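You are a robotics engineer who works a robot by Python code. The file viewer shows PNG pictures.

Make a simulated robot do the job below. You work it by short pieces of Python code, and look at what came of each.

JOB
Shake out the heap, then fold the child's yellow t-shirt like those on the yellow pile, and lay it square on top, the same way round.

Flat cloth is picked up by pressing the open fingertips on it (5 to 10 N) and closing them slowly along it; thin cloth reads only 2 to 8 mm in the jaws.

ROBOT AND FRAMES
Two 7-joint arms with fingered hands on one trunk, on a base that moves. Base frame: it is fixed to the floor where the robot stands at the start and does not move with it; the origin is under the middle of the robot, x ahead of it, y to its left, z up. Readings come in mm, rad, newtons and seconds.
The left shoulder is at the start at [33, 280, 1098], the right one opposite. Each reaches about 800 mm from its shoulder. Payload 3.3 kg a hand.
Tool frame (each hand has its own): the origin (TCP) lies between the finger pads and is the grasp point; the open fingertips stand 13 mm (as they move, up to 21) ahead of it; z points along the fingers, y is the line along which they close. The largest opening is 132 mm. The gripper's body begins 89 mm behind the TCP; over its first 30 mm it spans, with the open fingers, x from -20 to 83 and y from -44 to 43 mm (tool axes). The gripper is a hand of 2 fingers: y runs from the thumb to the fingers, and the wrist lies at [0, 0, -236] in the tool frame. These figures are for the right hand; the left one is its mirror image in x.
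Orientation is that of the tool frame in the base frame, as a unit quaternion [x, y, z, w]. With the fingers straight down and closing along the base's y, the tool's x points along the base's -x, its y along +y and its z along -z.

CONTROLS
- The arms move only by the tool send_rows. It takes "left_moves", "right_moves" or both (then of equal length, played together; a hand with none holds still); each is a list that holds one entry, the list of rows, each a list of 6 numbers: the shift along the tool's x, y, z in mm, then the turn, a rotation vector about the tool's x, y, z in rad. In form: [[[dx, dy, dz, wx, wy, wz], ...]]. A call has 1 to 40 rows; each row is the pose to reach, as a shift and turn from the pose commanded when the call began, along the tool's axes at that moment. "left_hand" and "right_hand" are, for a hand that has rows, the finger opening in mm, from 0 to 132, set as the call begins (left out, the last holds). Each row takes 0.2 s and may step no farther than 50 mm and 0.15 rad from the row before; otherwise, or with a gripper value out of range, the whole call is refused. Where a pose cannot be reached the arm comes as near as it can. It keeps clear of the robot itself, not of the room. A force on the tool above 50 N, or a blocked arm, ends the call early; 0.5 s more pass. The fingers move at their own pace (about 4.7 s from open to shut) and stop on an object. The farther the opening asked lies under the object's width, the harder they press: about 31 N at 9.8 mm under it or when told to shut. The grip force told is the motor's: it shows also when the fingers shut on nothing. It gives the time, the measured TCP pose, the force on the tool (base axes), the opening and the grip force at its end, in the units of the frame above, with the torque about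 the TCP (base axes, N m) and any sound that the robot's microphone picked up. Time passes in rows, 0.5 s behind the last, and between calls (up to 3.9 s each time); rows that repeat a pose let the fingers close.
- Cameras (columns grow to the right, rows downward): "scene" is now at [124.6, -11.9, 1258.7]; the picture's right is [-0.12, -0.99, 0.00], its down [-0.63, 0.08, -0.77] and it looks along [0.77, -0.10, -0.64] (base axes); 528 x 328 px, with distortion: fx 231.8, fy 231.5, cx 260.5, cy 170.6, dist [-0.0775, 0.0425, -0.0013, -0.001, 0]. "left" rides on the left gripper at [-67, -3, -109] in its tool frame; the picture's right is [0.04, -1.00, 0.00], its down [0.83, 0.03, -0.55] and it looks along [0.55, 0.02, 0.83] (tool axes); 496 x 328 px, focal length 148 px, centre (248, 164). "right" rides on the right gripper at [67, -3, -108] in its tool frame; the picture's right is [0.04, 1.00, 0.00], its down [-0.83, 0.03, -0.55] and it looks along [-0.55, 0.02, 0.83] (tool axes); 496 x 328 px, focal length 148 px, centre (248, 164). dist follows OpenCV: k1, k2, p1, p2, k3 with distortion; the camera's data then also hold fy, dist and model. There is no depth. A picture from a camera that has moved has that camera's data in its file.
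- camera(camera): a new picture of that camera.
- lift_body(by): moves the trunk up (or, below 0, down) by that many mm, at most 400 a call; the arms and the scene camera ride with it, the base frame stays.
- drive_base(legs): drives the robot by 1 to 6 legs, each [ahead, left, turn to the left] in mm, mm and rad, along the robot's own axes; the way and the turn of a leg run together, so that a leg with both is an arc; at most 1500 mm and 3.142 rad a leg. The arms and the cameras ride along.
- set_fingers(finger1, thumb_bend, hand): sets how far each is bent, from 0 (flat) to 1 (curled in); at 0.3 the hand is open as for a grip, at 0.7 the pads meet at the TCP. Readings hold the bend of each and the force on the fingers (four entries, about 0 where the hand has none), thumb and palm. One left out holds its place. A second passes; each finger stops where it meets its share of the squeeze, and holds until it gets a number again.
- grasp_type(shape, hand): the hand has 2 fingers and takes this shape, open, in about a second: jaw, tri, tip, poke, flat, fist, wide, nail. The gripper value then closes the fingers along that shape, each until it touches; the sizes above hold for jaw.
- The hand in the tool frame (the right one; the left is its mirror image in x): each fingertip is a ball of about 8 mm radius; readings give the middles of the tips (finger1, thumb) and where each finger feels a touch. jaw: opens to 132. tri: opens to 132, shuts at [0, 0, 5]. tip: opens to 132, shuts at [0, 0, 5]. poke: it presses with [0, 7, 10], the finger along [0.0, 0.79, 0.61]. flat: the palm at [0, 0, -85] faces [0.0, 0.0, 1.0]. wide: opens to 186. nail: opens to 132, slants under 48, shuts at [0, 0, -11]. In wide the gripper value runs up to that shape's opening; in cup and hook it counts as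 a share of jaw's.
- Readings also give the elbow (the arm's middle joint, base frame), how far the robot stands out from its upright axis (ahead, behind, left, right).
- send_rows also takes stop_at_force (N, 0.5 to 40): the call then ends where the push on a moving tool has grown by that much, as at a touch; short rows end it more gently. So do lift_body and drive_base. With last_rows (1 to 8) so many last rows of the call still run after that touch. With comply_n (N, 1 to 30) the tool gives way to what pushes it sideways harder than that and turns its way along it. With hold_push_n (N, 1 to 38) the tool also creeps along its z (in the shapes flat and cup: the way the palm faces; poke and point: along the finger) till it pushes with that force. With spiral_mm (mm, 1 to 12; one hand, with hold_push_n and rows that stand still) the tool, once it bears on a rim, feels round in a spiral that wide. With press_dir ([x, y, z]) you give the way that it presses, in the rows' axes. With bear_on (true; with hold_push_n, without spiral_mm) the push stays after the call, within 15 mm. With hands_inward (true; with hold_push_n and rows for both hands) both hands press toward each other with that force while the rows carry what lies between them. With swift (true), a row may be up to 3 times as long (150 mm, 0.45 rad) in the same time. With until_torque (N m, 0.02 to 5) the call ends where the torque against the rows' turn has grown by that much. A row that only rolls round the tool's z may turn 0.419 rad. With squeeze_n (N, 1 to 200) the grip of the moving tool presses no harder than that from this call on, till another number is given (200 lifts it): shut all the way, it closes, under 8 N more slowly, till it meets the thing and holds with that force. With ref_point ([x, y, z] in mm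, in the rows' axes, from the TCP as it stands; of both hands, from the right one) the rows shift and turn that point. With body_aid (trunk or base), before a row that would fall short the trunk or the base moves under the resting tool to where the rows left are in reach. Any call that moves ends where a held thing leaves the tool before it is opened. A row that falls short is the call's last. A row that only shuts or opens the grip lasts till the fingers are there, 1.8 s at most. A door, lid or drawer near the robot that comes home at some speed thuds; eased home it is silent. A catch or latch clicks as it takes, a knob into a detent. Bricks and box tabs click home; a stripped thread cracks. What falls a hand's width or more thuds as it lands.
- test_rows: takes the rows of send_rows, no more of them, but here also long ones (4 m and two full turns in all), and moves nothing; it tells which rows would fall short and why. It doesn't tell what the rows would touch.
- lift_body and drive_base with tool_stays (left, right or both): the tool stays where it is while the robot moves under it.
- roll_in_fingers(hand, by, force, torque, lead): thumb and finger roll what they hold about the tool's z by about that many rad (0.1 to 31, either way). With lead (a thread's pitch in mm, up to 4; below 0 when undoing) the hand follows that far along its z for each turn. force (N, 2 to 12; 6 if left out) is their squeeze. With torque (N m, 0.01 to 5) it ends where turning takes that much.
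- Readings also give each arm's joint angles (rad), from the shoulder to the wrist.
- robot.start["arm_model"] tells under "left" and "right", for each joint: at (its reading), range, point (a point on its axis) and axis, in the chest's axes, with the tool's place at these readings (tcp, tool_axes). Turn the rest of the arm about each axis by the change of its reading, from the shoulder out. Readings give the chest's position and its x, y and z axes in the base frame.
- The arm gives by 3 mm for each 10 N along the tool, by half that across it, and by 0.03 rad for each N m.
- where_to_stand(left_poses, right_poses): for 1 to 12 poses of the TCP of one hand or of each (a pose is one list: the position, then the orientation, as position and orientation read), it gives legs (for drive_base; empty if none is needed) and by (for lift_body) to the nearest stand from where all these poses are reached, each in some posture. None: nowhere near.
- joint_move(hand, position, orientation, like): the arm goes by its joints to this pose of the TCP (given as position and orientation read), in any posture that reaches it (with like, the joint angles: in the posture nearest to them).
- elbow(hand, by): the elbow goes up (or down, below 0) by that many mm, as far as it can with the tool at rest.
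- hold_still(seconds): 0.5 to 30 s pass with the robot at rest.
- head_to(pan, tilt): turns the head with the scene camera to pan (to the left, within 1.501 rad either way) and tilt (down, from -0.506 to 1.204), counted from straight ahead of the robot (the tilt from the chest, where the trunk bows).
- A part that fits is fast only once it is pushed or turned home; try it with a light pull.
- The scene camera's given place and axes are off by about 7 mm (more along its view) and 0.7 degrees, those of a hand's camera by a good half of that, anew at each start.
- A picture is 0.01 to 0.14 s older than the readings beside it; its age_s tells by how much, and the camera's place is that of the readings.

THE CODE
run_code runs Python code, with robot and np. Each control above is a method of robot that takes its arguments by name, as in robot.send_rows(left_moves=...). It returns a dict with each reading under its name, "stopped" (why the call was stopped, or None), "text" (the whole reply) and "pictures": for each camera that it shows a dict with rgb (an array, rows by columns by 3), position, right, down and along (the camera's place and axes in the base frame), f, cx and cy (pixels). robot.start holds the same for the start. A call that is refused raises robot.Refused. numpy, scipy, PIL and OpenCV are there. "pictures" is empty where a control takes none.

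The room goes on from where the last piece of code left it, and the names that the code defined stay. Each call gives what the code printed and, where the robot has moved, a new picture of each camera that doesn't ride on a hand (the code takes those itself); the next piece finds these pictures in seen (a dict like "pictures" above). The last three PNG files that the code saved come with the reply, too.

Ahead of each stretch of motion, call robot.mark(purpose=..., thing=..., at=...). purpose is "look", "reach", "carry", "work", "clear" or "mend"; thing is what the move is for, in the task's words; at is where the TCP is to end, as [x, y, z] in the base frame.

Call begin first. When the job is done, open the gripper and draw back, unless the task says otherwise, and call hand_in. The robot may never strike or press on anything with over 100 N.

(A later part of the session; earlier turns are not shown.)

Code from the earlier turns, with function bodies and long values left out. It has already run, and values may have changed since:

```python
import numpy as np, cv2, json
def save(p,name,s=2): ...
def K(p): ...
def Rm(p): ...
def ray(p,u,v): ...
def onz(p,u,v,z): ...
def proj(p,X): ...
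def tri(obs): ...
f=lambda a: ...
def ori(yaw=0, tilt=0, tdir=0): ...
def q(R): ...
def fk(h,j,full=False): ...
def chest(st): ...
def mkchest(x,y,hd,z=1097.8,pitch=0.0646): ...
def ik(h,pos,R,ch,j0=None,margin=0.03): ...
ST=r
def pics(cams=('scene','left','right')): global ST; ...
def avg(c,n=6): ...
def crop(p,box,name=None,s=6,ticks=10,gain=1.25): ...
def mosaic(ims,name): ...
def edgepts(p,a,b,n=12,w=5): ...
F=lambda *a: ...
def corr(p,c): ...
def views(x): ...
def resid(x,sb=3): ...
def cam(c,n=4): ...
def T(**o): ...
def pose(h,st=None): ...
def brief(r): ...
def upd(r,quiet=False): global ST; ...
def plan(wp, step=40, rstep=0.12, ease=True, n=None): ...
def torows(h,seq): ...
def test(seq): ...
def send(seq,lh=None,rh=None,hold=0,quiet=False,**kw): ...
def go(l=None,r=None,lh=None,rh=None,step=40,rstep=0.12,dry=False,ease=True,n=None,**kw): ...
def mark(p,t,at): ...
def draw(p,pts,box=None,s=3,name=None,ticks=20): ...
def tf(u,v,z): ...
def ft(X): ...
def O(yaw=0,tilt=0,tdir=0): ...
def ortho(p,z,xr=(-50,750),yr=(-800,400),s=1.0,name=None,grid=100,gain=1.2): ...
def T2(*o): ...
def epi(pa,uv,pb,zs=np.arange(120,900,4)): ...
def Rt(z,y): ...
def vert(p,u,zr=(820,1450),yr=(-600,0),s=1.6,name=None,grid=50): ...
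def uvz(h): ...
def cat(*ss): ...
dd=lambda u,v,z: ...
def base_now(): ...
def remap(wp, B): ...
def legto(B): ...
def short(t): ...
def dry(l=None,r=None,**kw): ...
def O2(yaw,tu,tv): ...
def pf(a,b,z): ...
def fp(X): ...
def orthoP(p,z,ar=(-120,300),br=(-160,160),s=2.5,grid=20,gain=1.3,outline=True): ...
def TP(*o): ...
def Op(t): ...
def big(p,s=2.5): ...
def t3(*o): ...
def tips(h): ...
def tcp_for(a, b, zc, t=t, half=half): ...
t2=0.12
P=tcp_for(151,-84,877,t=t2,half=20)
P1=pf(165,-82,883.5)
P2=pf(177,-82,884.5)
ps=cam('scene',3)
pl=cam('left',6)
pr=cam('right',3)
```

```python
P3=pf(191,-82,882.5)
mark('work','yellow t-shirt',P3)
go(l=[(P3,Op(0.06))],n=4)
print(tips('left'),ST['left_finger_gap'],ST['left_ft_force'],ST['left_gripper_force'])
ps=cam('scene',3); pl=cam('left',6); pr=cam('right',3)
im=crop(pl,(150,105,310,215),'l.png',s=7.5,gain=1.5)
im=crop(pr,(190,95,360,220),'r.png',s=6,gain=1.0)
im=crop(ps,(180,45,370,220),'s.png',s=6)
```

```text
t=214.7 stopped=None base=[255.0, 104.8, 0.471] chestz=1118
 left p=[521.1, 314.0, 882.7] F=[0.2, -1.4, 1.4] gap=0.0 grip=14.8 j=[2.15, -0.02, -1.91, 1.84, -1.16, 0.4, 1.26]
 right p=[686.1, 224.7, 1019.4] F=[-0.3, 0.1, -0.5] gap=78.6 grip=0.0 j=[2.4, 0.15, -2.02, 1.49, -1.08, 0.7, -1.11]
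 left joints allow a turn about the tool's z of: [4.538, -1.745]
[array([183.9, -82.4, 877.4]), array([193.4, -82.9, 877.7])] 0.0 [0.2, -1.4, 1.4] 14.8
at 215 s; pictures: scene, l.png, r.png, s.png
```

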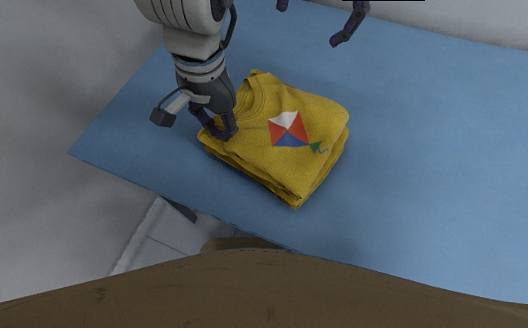

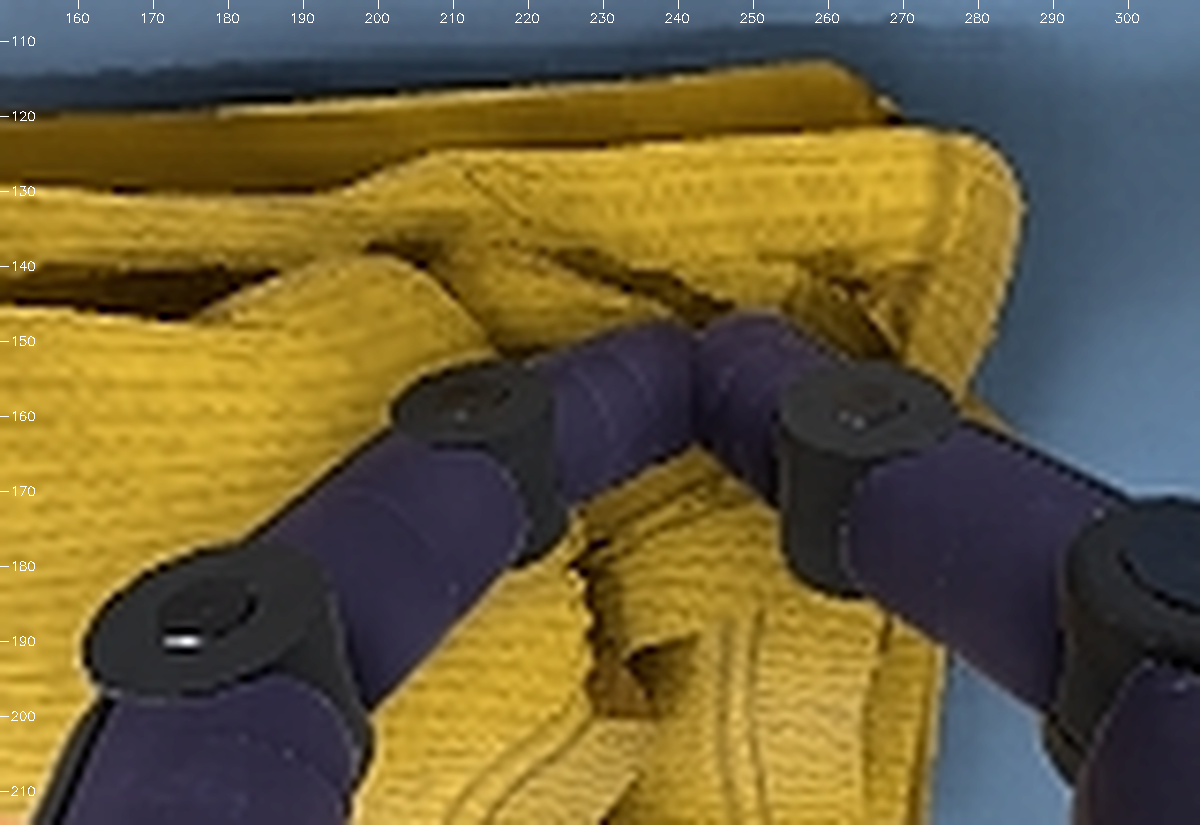

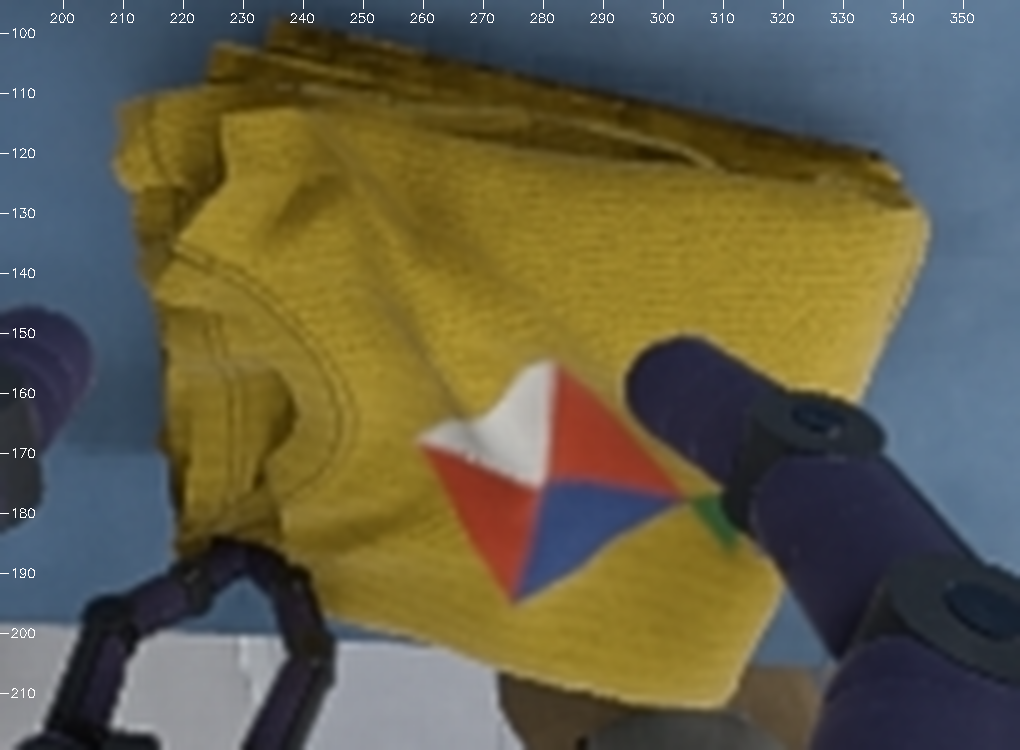

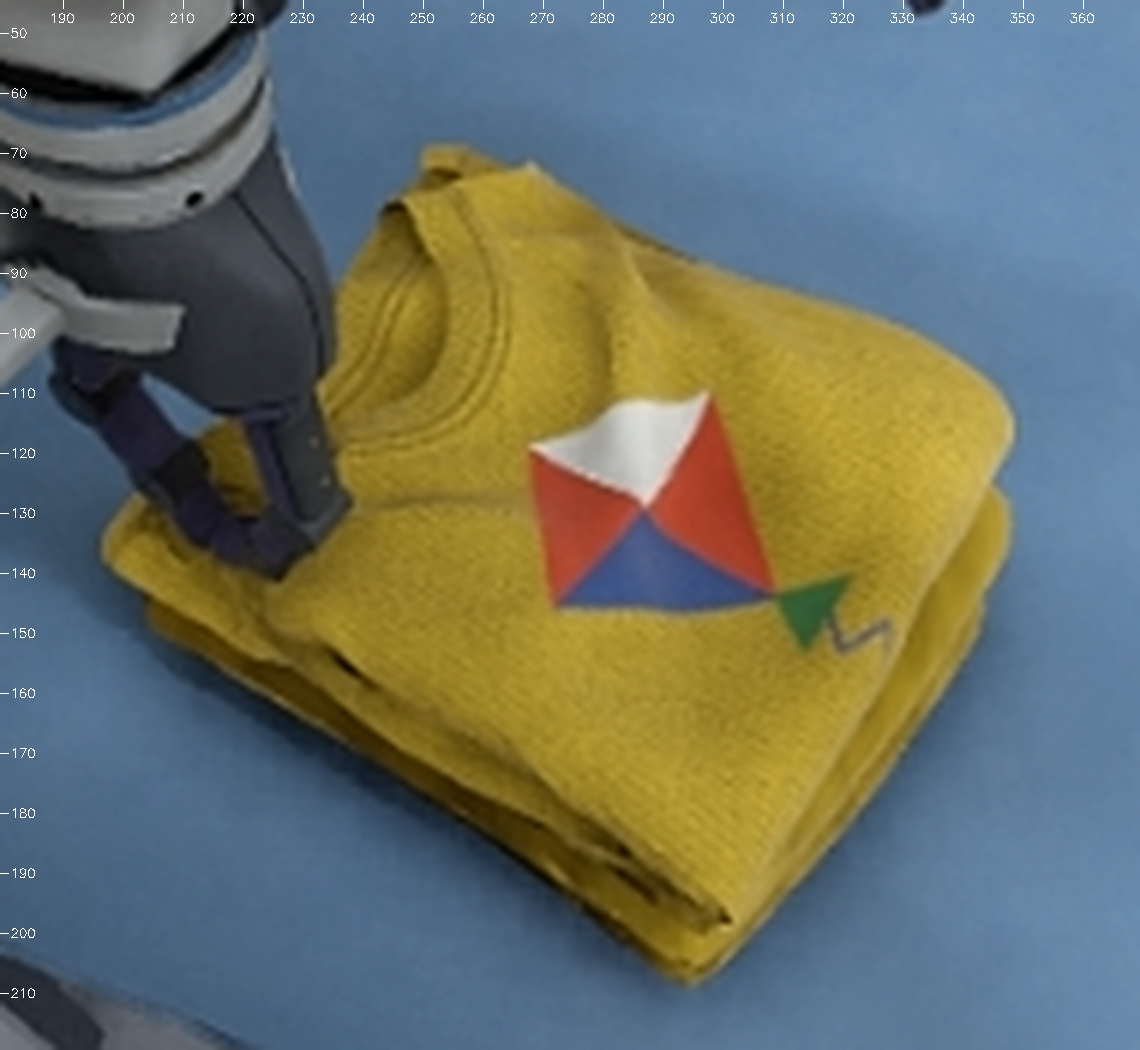

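```python
P4=pf(200,-82,882.5)
mark('work','yellow t-shirt',P4)
go(l=[(P4,Op(0.06))],n=3)
print(tips('left'),ST['left_finger_gap'],ST['left_ft_force'],ST['left_gripper_force'])
ps=cam('scene',3); pl=cam('left',6); pr=cam('right',3)
im=crop(pl,(150,105,310,225),'l.png',s=7.5,gain=1.5)
im=crop(pr,(190,95,360,220),'r.png',s=6,gain=1.0)
im=crop(ps,(180,45,370,220),'s.png',s=6)
```

```text
t=215.6 stopped=None base=[255.0, 104.8, 0.471] chestz=1119
 left p=[523.7, 323.2, 882.8] F=[0.2, -1.8, 1.7] gap=0.0 grip=15.0 j=[2.16, -0.01, -1.94, 1.84, -1.13, 0.4, 1.24]
 right p=[686.1, 224.6, 1019.5] F=[-0.4, 0.1, -0.3] gap=78.6 grip=0.1 j=[2.4, 0.15, -2.02, 1.49, -1.08, 0.7, -1.11]
 left joints allow a turn about the tool's z of: [4.363, -1.745]
[array([193.4, -81.3, 877.5]), array([202.9, -81.7, 877.8])] 0.0 [0.2, -1.8, 1.7] 15.0
at 217 s; pictures: scene, l.png, r.png, s.png
```

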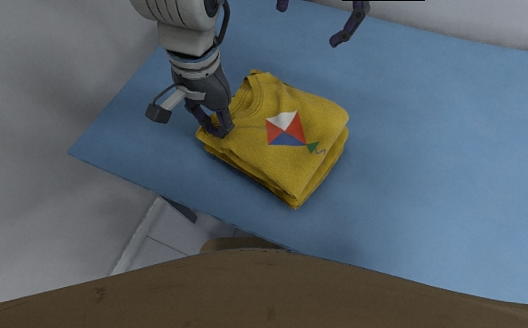

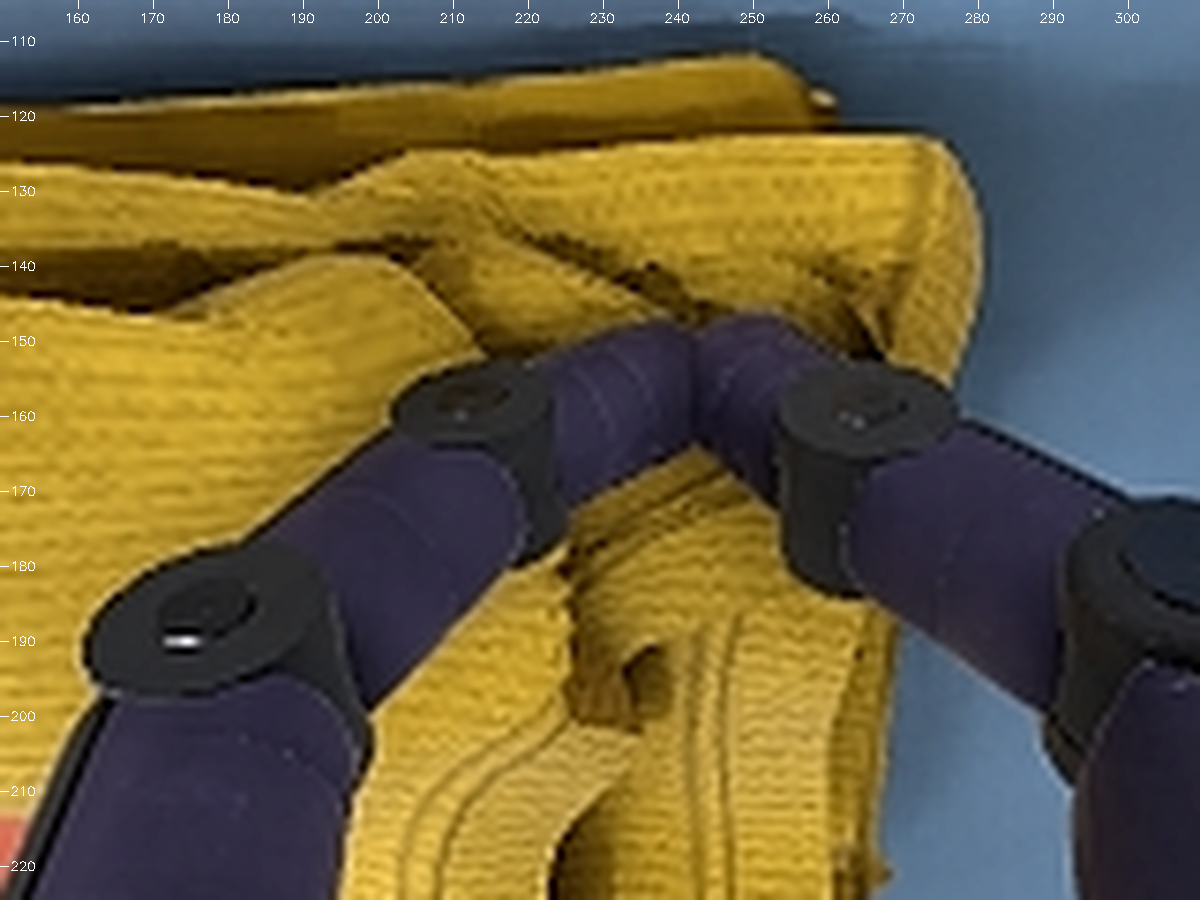

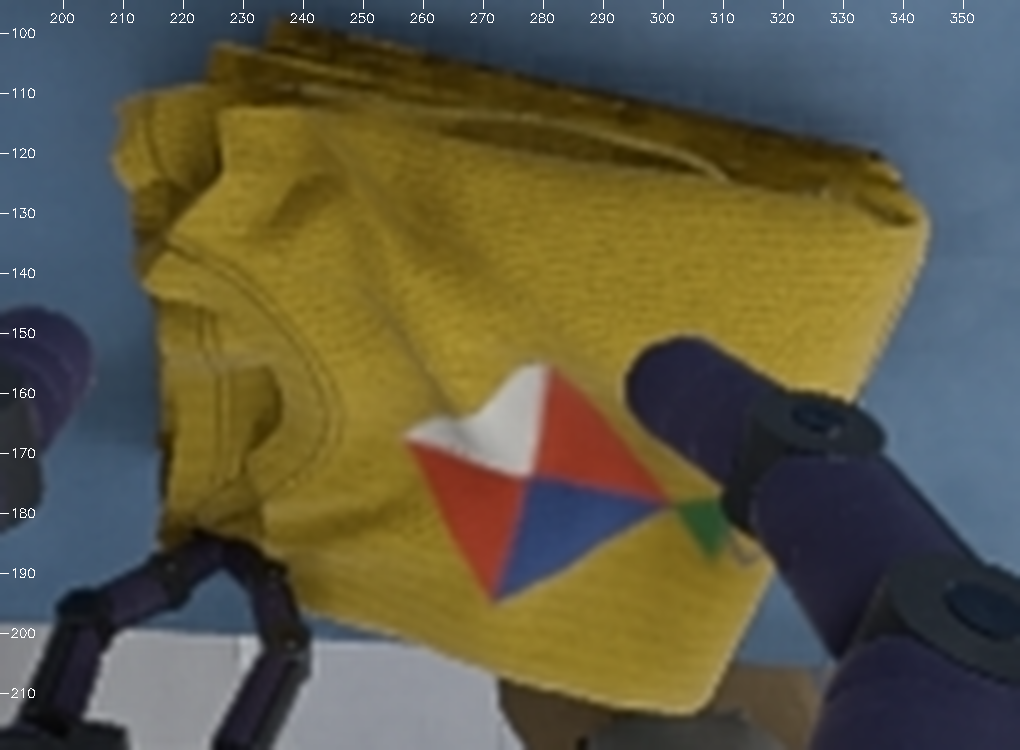

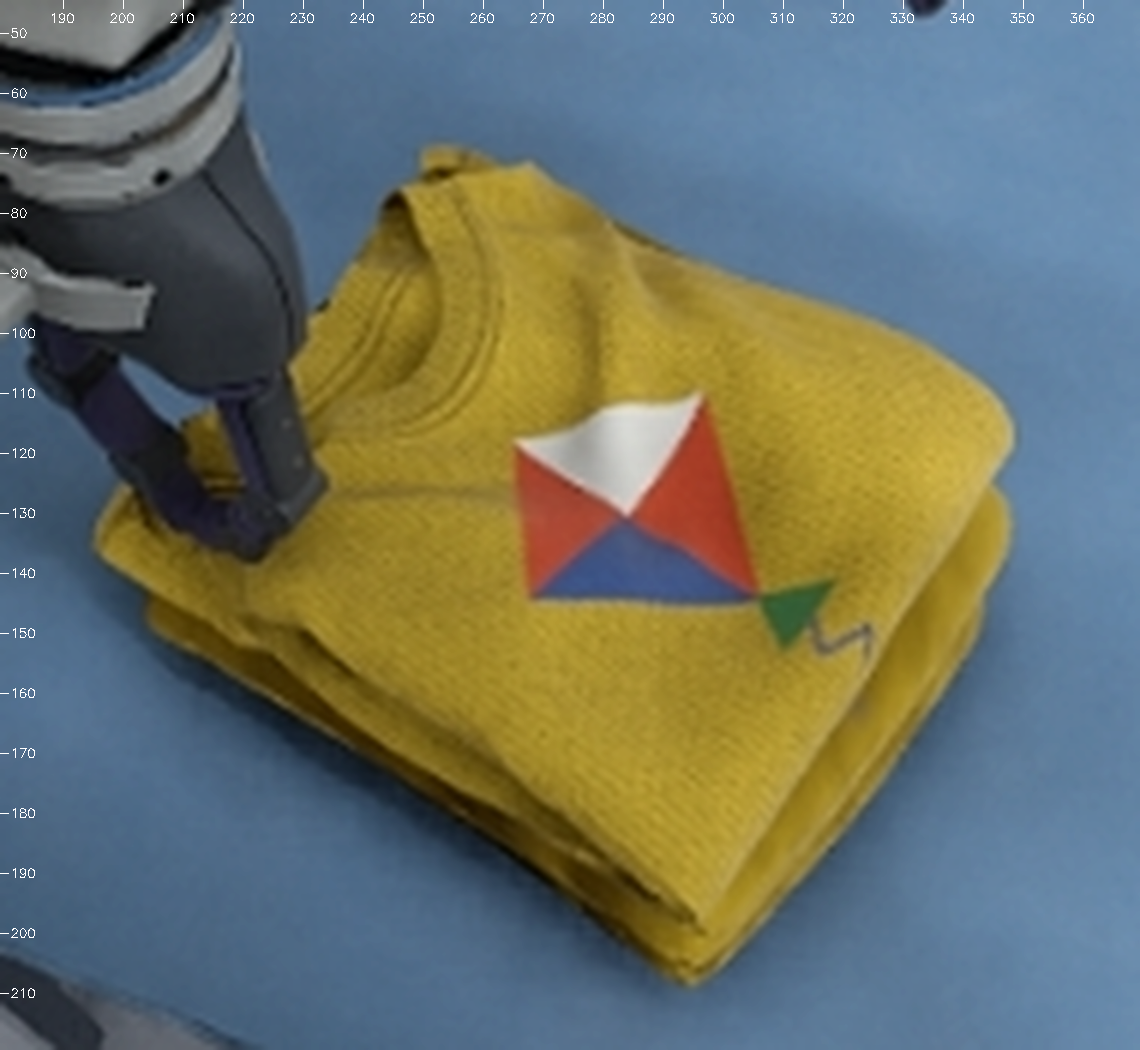

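```python
L=[(pf(203,-82,897),Op(0.06)),(pf(207,-84,925),Op(0.06)),(pf(200,-95,975),Op(0.04))]
d=dry(l=L,step=14); print(d)
if d=='OK':
    mark('clear','yellow t-shirt',pf(200,-95,975))
    go(l=L,lh=80,step=14,squeeze_n=200)
    print(tips('left'),ST['left_finger_gap'],ST['left_ft_force'],ST['left_gripper_force'])
    ps=cam('scene',3); pl=cam('left',6); pr=cam('right',3)
    im=crop(pl,(90,90,300,240),'l.png',s=6,gain=1.4)
    im=crop(pr,(190,95,360,220),'r.png',s=6,gain=1.0)
    im=crop(ps,(180,45,370,220),'s.png',s=6)
```

```text
OK
t=223.4 stopped=None base=[255.0, 104.8, 0.471] chestz=1119
 left p=[509.8, 325.2, 974.8] F=[0.6, -0.3, 0.6] gap=79.3 grip=0.1 j=[2.36, 0.08, -1.81, 1.84, -1.23, 0.64, 1.17]
 right p=[686.1, 225.1, 1019.3] F=[-0.4, 0.3, -0.3] gap=78.6 grip=0.1 j=[2.4, 0.15, -2.02, 1.49, -1.08, 0.7, -1.11]
 left joints allow a turn about the tool's z of: [4.538, -1.745]
[array([152.8, -94.4, 968.7]), array([248.5, -96.6, 972.4])] 79.3 [0.6, -0.3, 0.6] 0.1
at 223 s; pictures: scene, l.png, r.png, s.png
```

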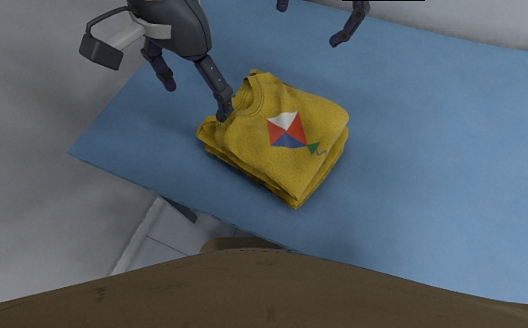

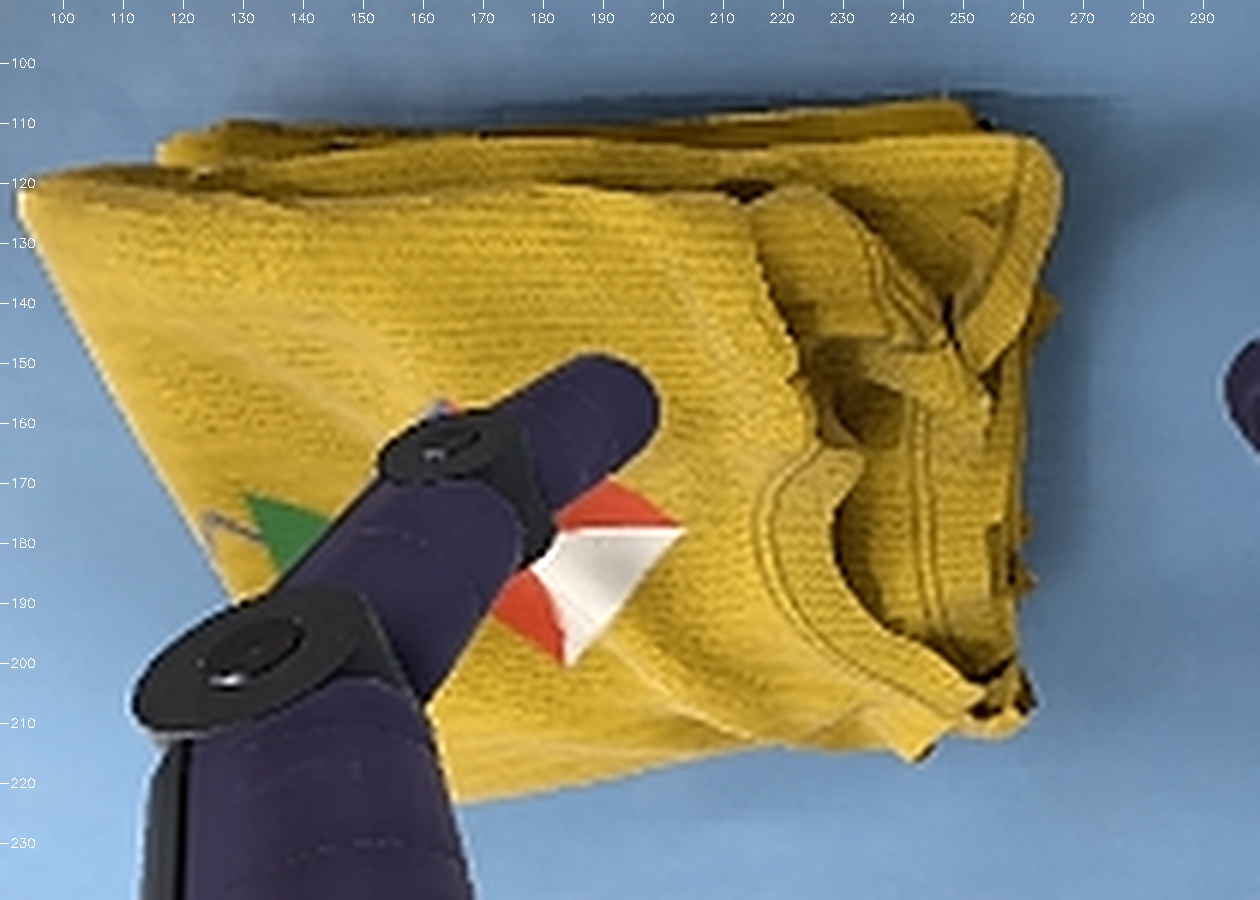

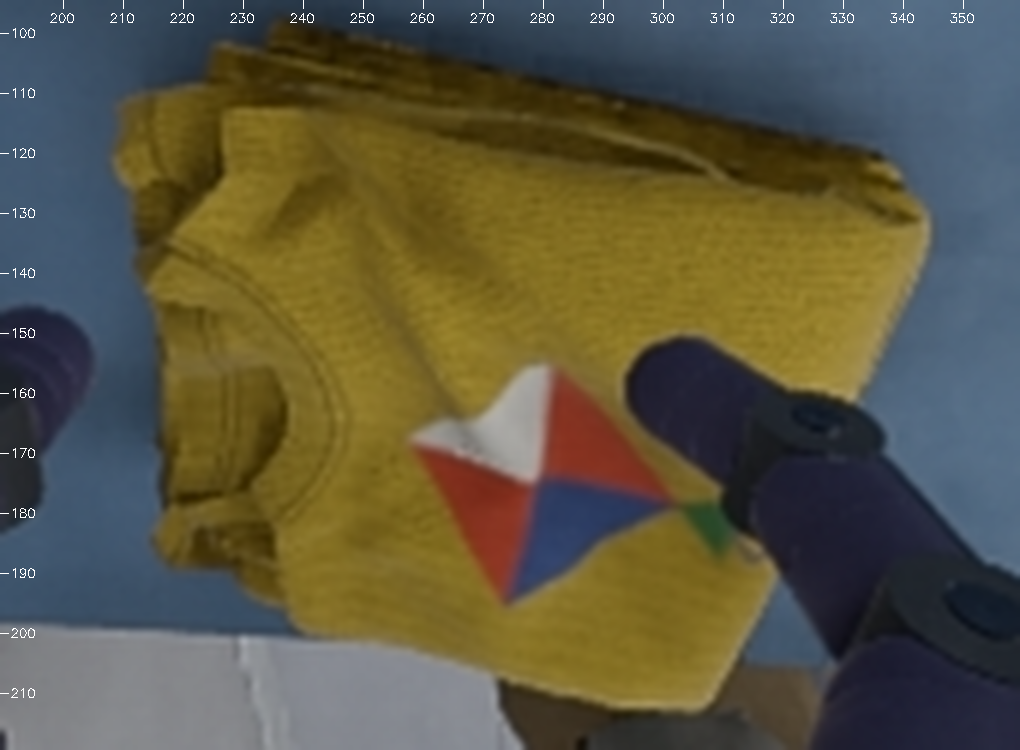

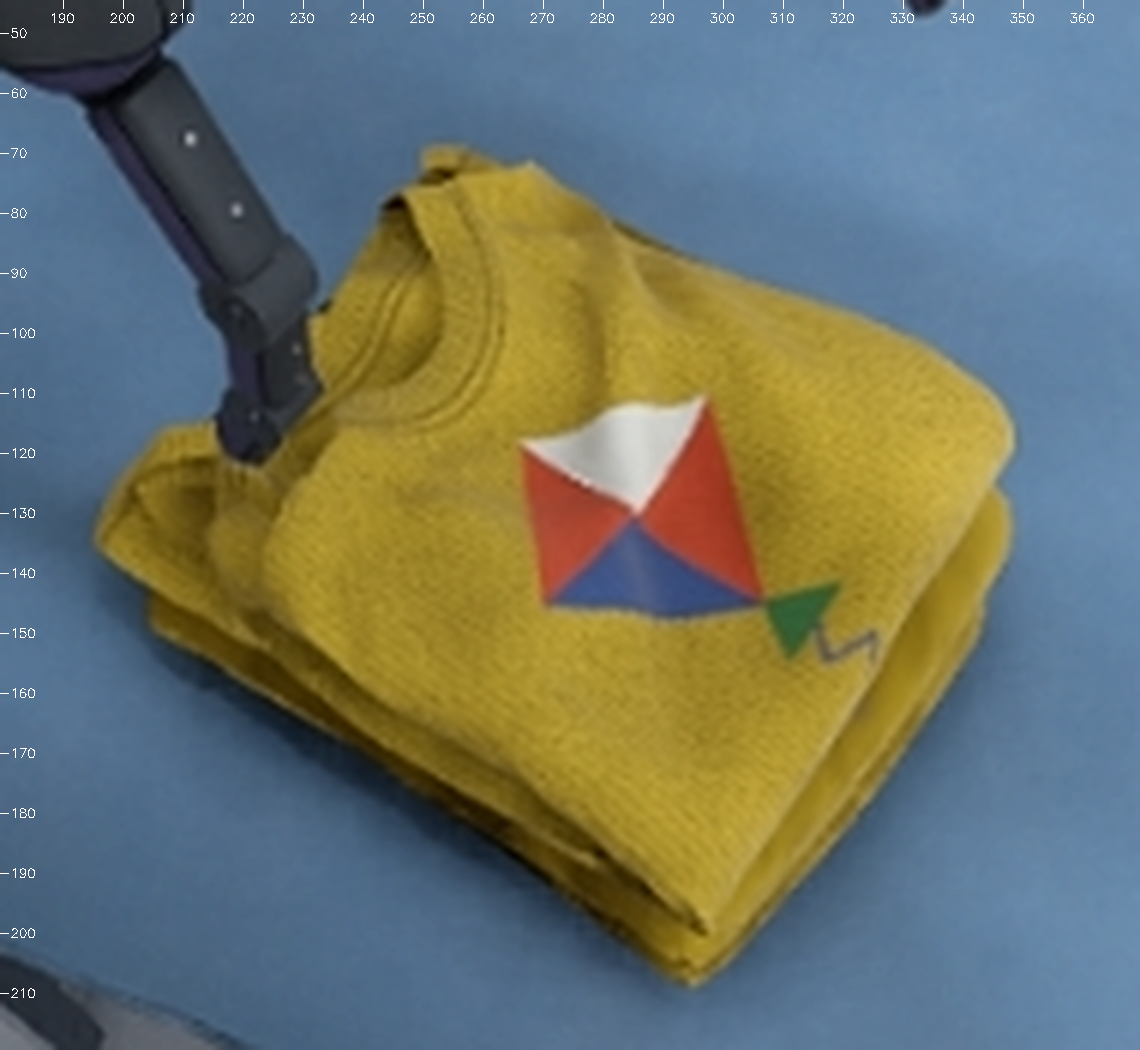

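```python
print('fold near',t3((ps,297.5,198),(pl,92.5,122),(pr,307,211)))
print('fold far',t3((ps,347.5,114),(pl,165,222),(pr,344,134)))
print('hem near',t3((ps,195.5,134),(pl,265,116)))
print('hem far',t3((ps,250.5,70),(pr,209.5,112)))
print('shoulder far',t3((ps,268,72),(pl,242.5,216),(pr,226.5,113)))
print('shoulder near',t3((ps,219,146),(pl,225,120.5)))
print('kite top',t3((ps,266.3,117.7),(pl,204,177.5),(pr,258,167.7)))
print('kite far',t3((ps,297.3,110.5),(pl,184,200.5),(pr,281.5,155.5)))
print('kite mid',t3((ps,285.5,130.3),(pr,279,174.5)))
print('kite near',t3((ps,270.5,145.3),(pl,163,156),(pr,274.3,195.5)))
print('kite tip',t3((ps,306.8,144.5),(pr,302,178.5)))
print('green near',t3((ps,311.5,154.3),(pl,130,171.5),(pr,309.5,188)))
mosaic([orthoP(ps,885,(-50,270),(-150,150),s=2.6,gain=1.2)],'s.png')
mosaic([orthoP(pl,888,(-50,270),(-150,150),s=2.6,gain=1.2)],'l.png')
mosaic([orthoP(pr,888,(-50,270),(-150,150),s=2.6,gain=1.1)],'r.png')
```

```text
fold near (array([   4.3, -101.8,  884.7]), [3.0, 2.1, 2.5])
fold far (array([ 18.9,  93.8, 893.8]), [4.8, 15.9, 13.4])
hem near (array([ 227.6, -102.5,  872.4]), [0.5, 0.5])
hem far (array([233. ,  85.8, 877.1]), [5.8, 5.8])
shoulder far (array([192.9,  91.9, 890.3]), [4.9, 2.6, 2.8])
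shoulder near (array([172. , -99.2, 878.9]), [0.5, 0.5])
kite top (array([129.9,  -6.5, 888.2]), [5.1, 2.2, 4.3])
kite far (array([ 90.4,  35.1, 897.8]), [4.1, 1.9, 3.2])
kite mid (array([ 86.7,  -9.4, 892.9]), [3.5, 3.5])
kite near (array([ 86.8, -57.8, 902.9]), [4.6, 2.4, 3.7])
kite tip (array([ 42. , -10.3, 890.1]), [3.0, 3.0])
green near (array([ 23.9, -27.1, 894.3]), [4.2, 2.7, 3.4])
at 223 s; pictures: s.png, l.png, r.png
```

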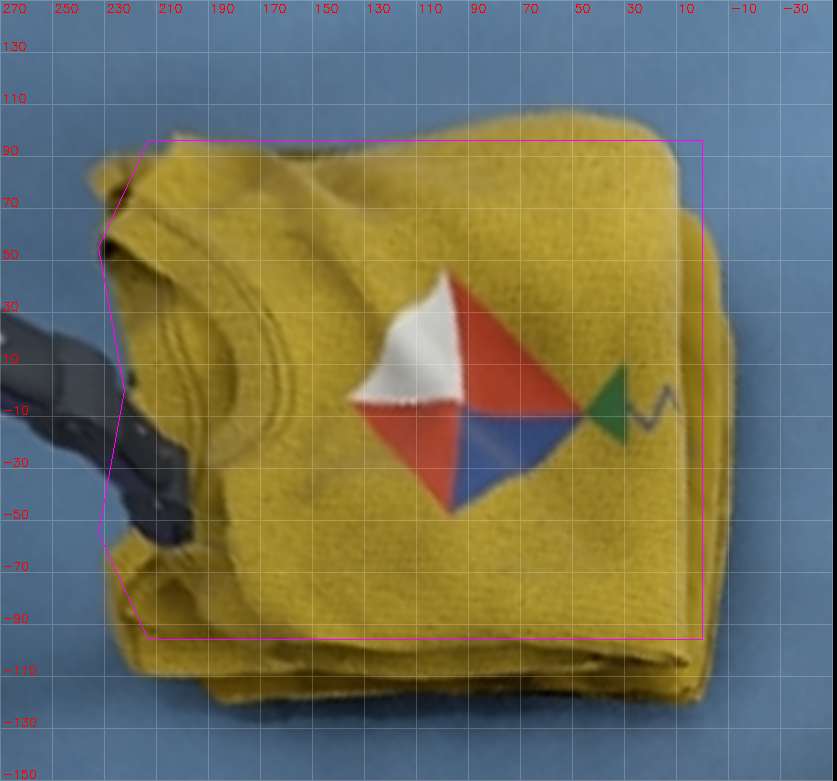

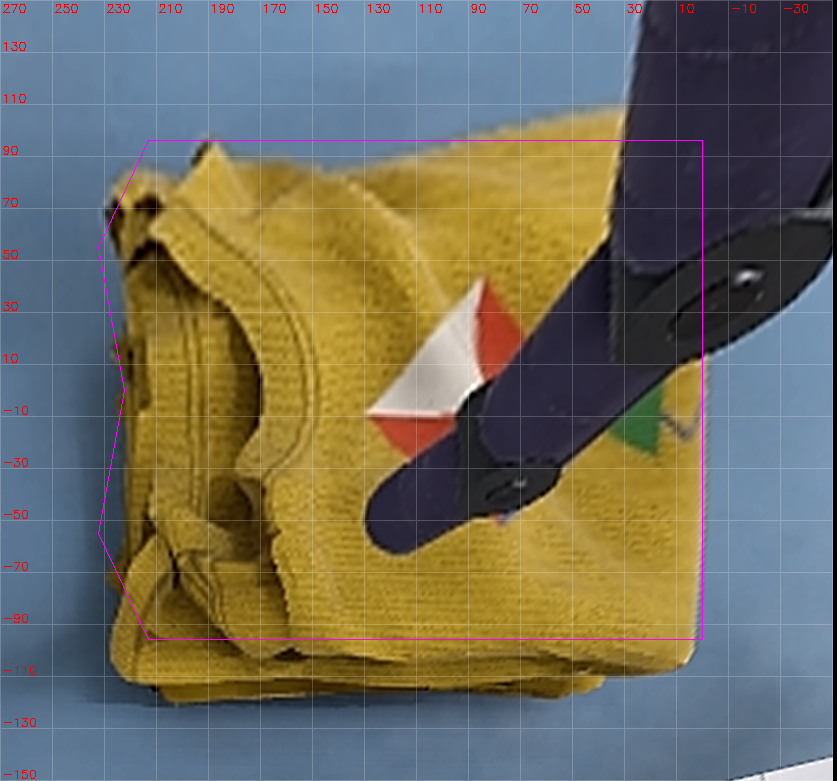

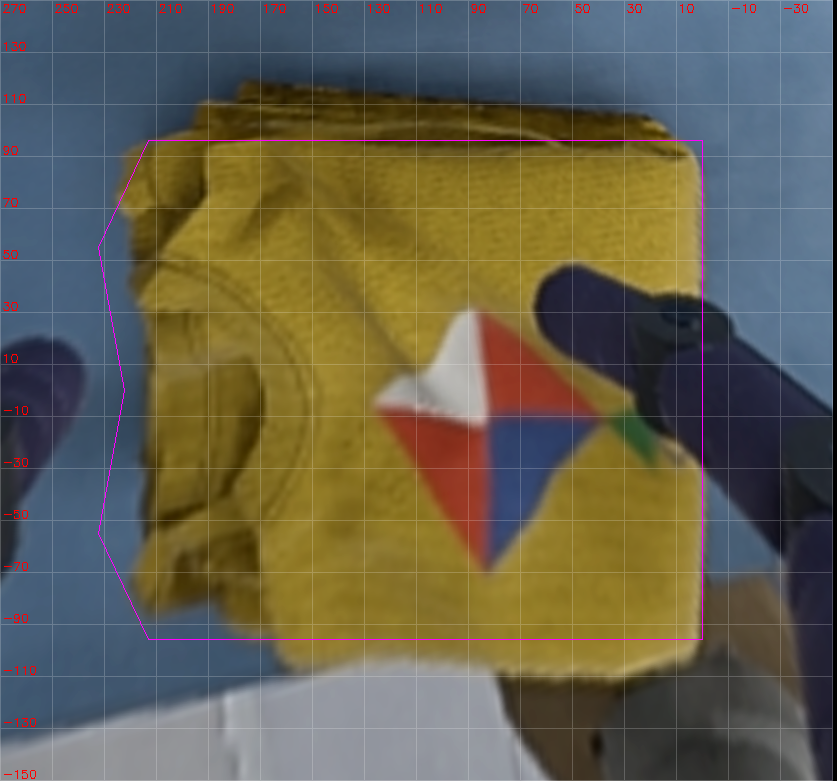

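```python
L=[(pf(300,-120,1050),Op(0.04))]
R=[(pf(-40,50,1070),Op(0.1))]
d=dry(l=L,r=R,step=22); print(d)
if d=='OK':
    mark('clear','yellow t-shirt',pf(300,-120,1050))
    go(l=L,r=R,lh=132,rh=132,step=22)
    print(ST['left_finger_gap'],ST['right_finger_gap'])
    ps=cam('scene',5); pl=cam('left',3); pr=cam('right',3)
    im=crop(ps,(180,45,370,220),'s.png',s=6)
    big(pl,2).save('l.png'); big(pr,2).save('r.png')
```

```text
OK
t=225.8 stopped=None base=[255.0, 104.8, 0.471] chestz=1118
 left p=[501.4, 427.4, 1050.1] F=[0.3, -0.5, 0.1] gap=131.0 grip=0.2 j=[2.6, 0.25, -2.05, 1.72, -1.29, 0.86, 0.75]
 right p=[613.8, 64.1, 1070.5] F=[-0.2, 0.1, -0.3] gap=132.0 grip=0.1 j=[2.71, 0.54, -1.89, 2.06, -1.26, 0.88, -0.99]
 left joints allow a turn about the tool's z of: [4.014, -2.269]
 right joints allow a turn about the tool's z of: [4.014, -2.094]
131.0 132.0
at 226 s; pictures: scene, s.png, l.png, r.png
```

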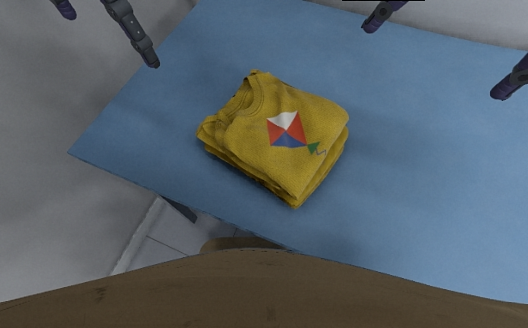

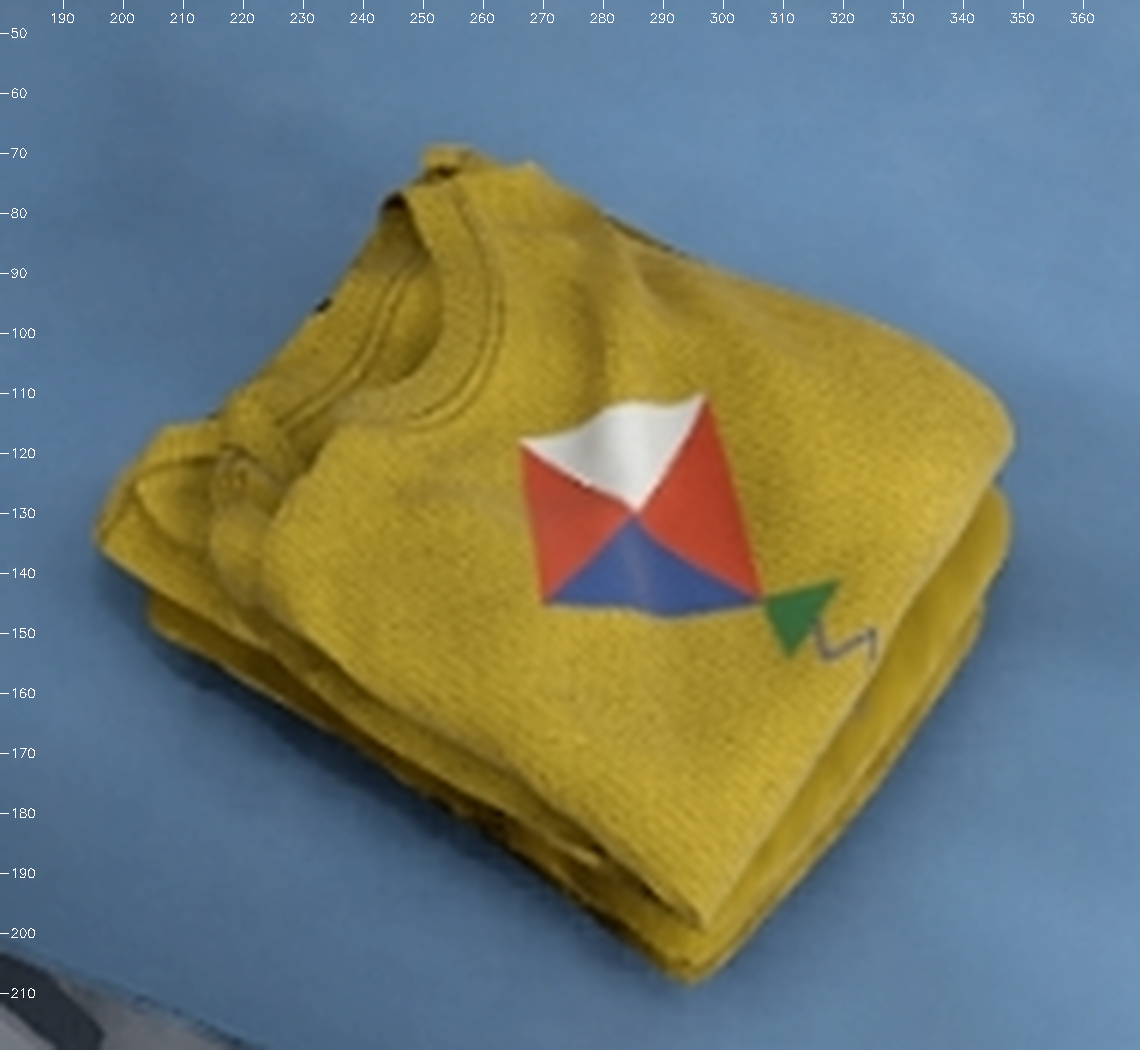

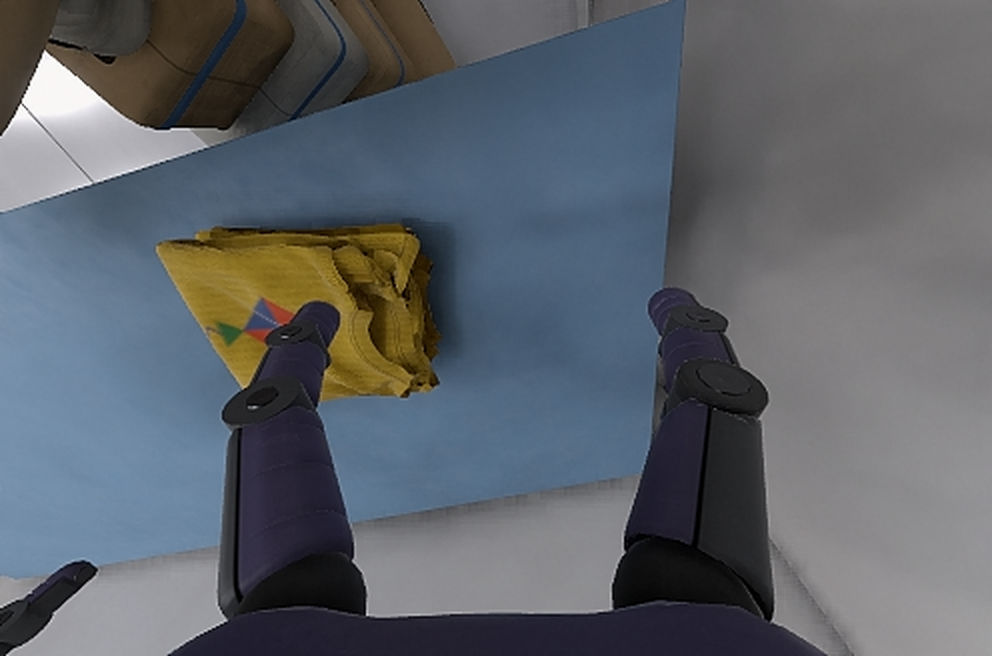

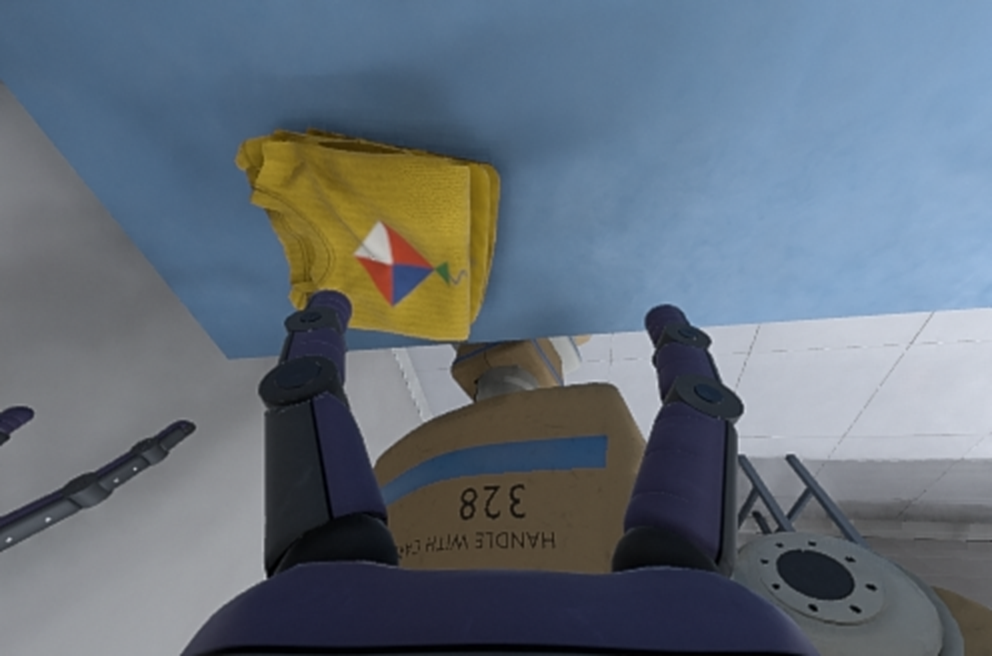

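```python
p0=robot.start['pictures']['scene']
try:
    a=orthoP(p0,858,(-60,290),(-160,160),s=1.8,gain=1.1)
    b=orthoP(ps,885,(-60,290),(-160,160),s=1.8,gain=1.1)
    mosaic([a,b],'cmp.png')
except Exception as e: print(e)
big(p0,2).save('start.png')
```

```text
at 226 s; pictures: cmp.png, start.png
```

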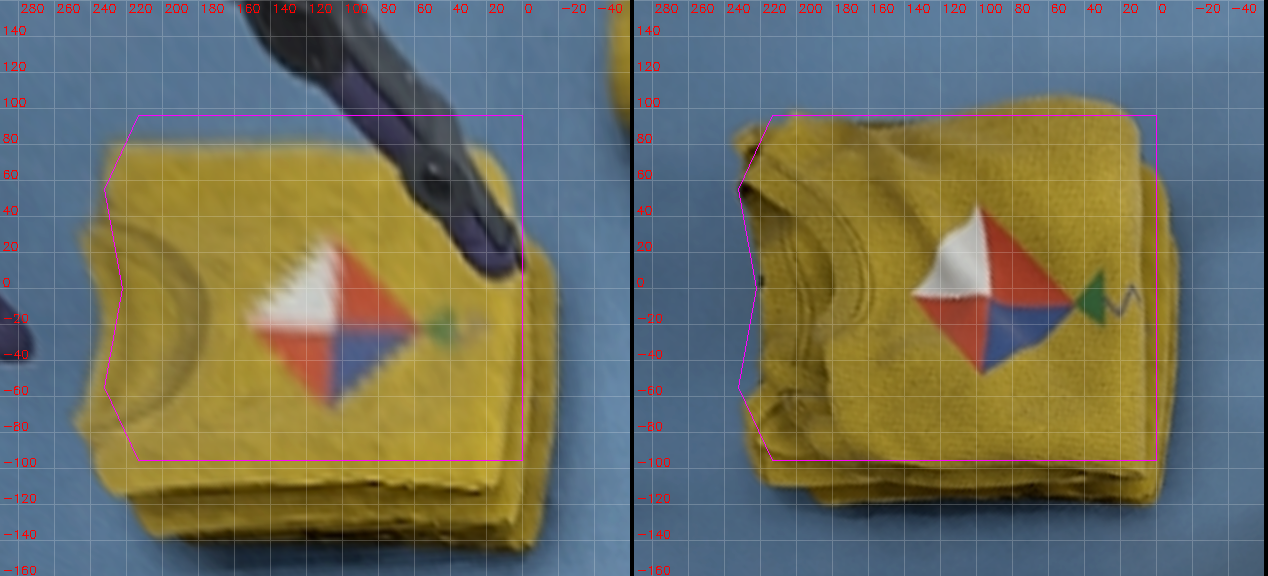

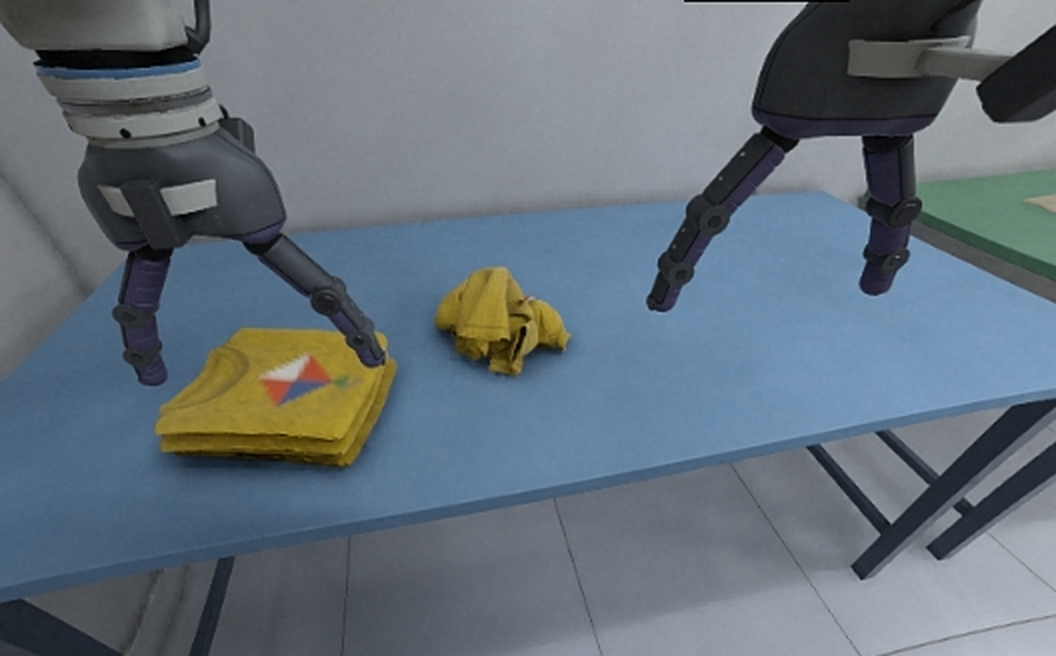

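Request:
hand_in()

```text
Handed in.
```

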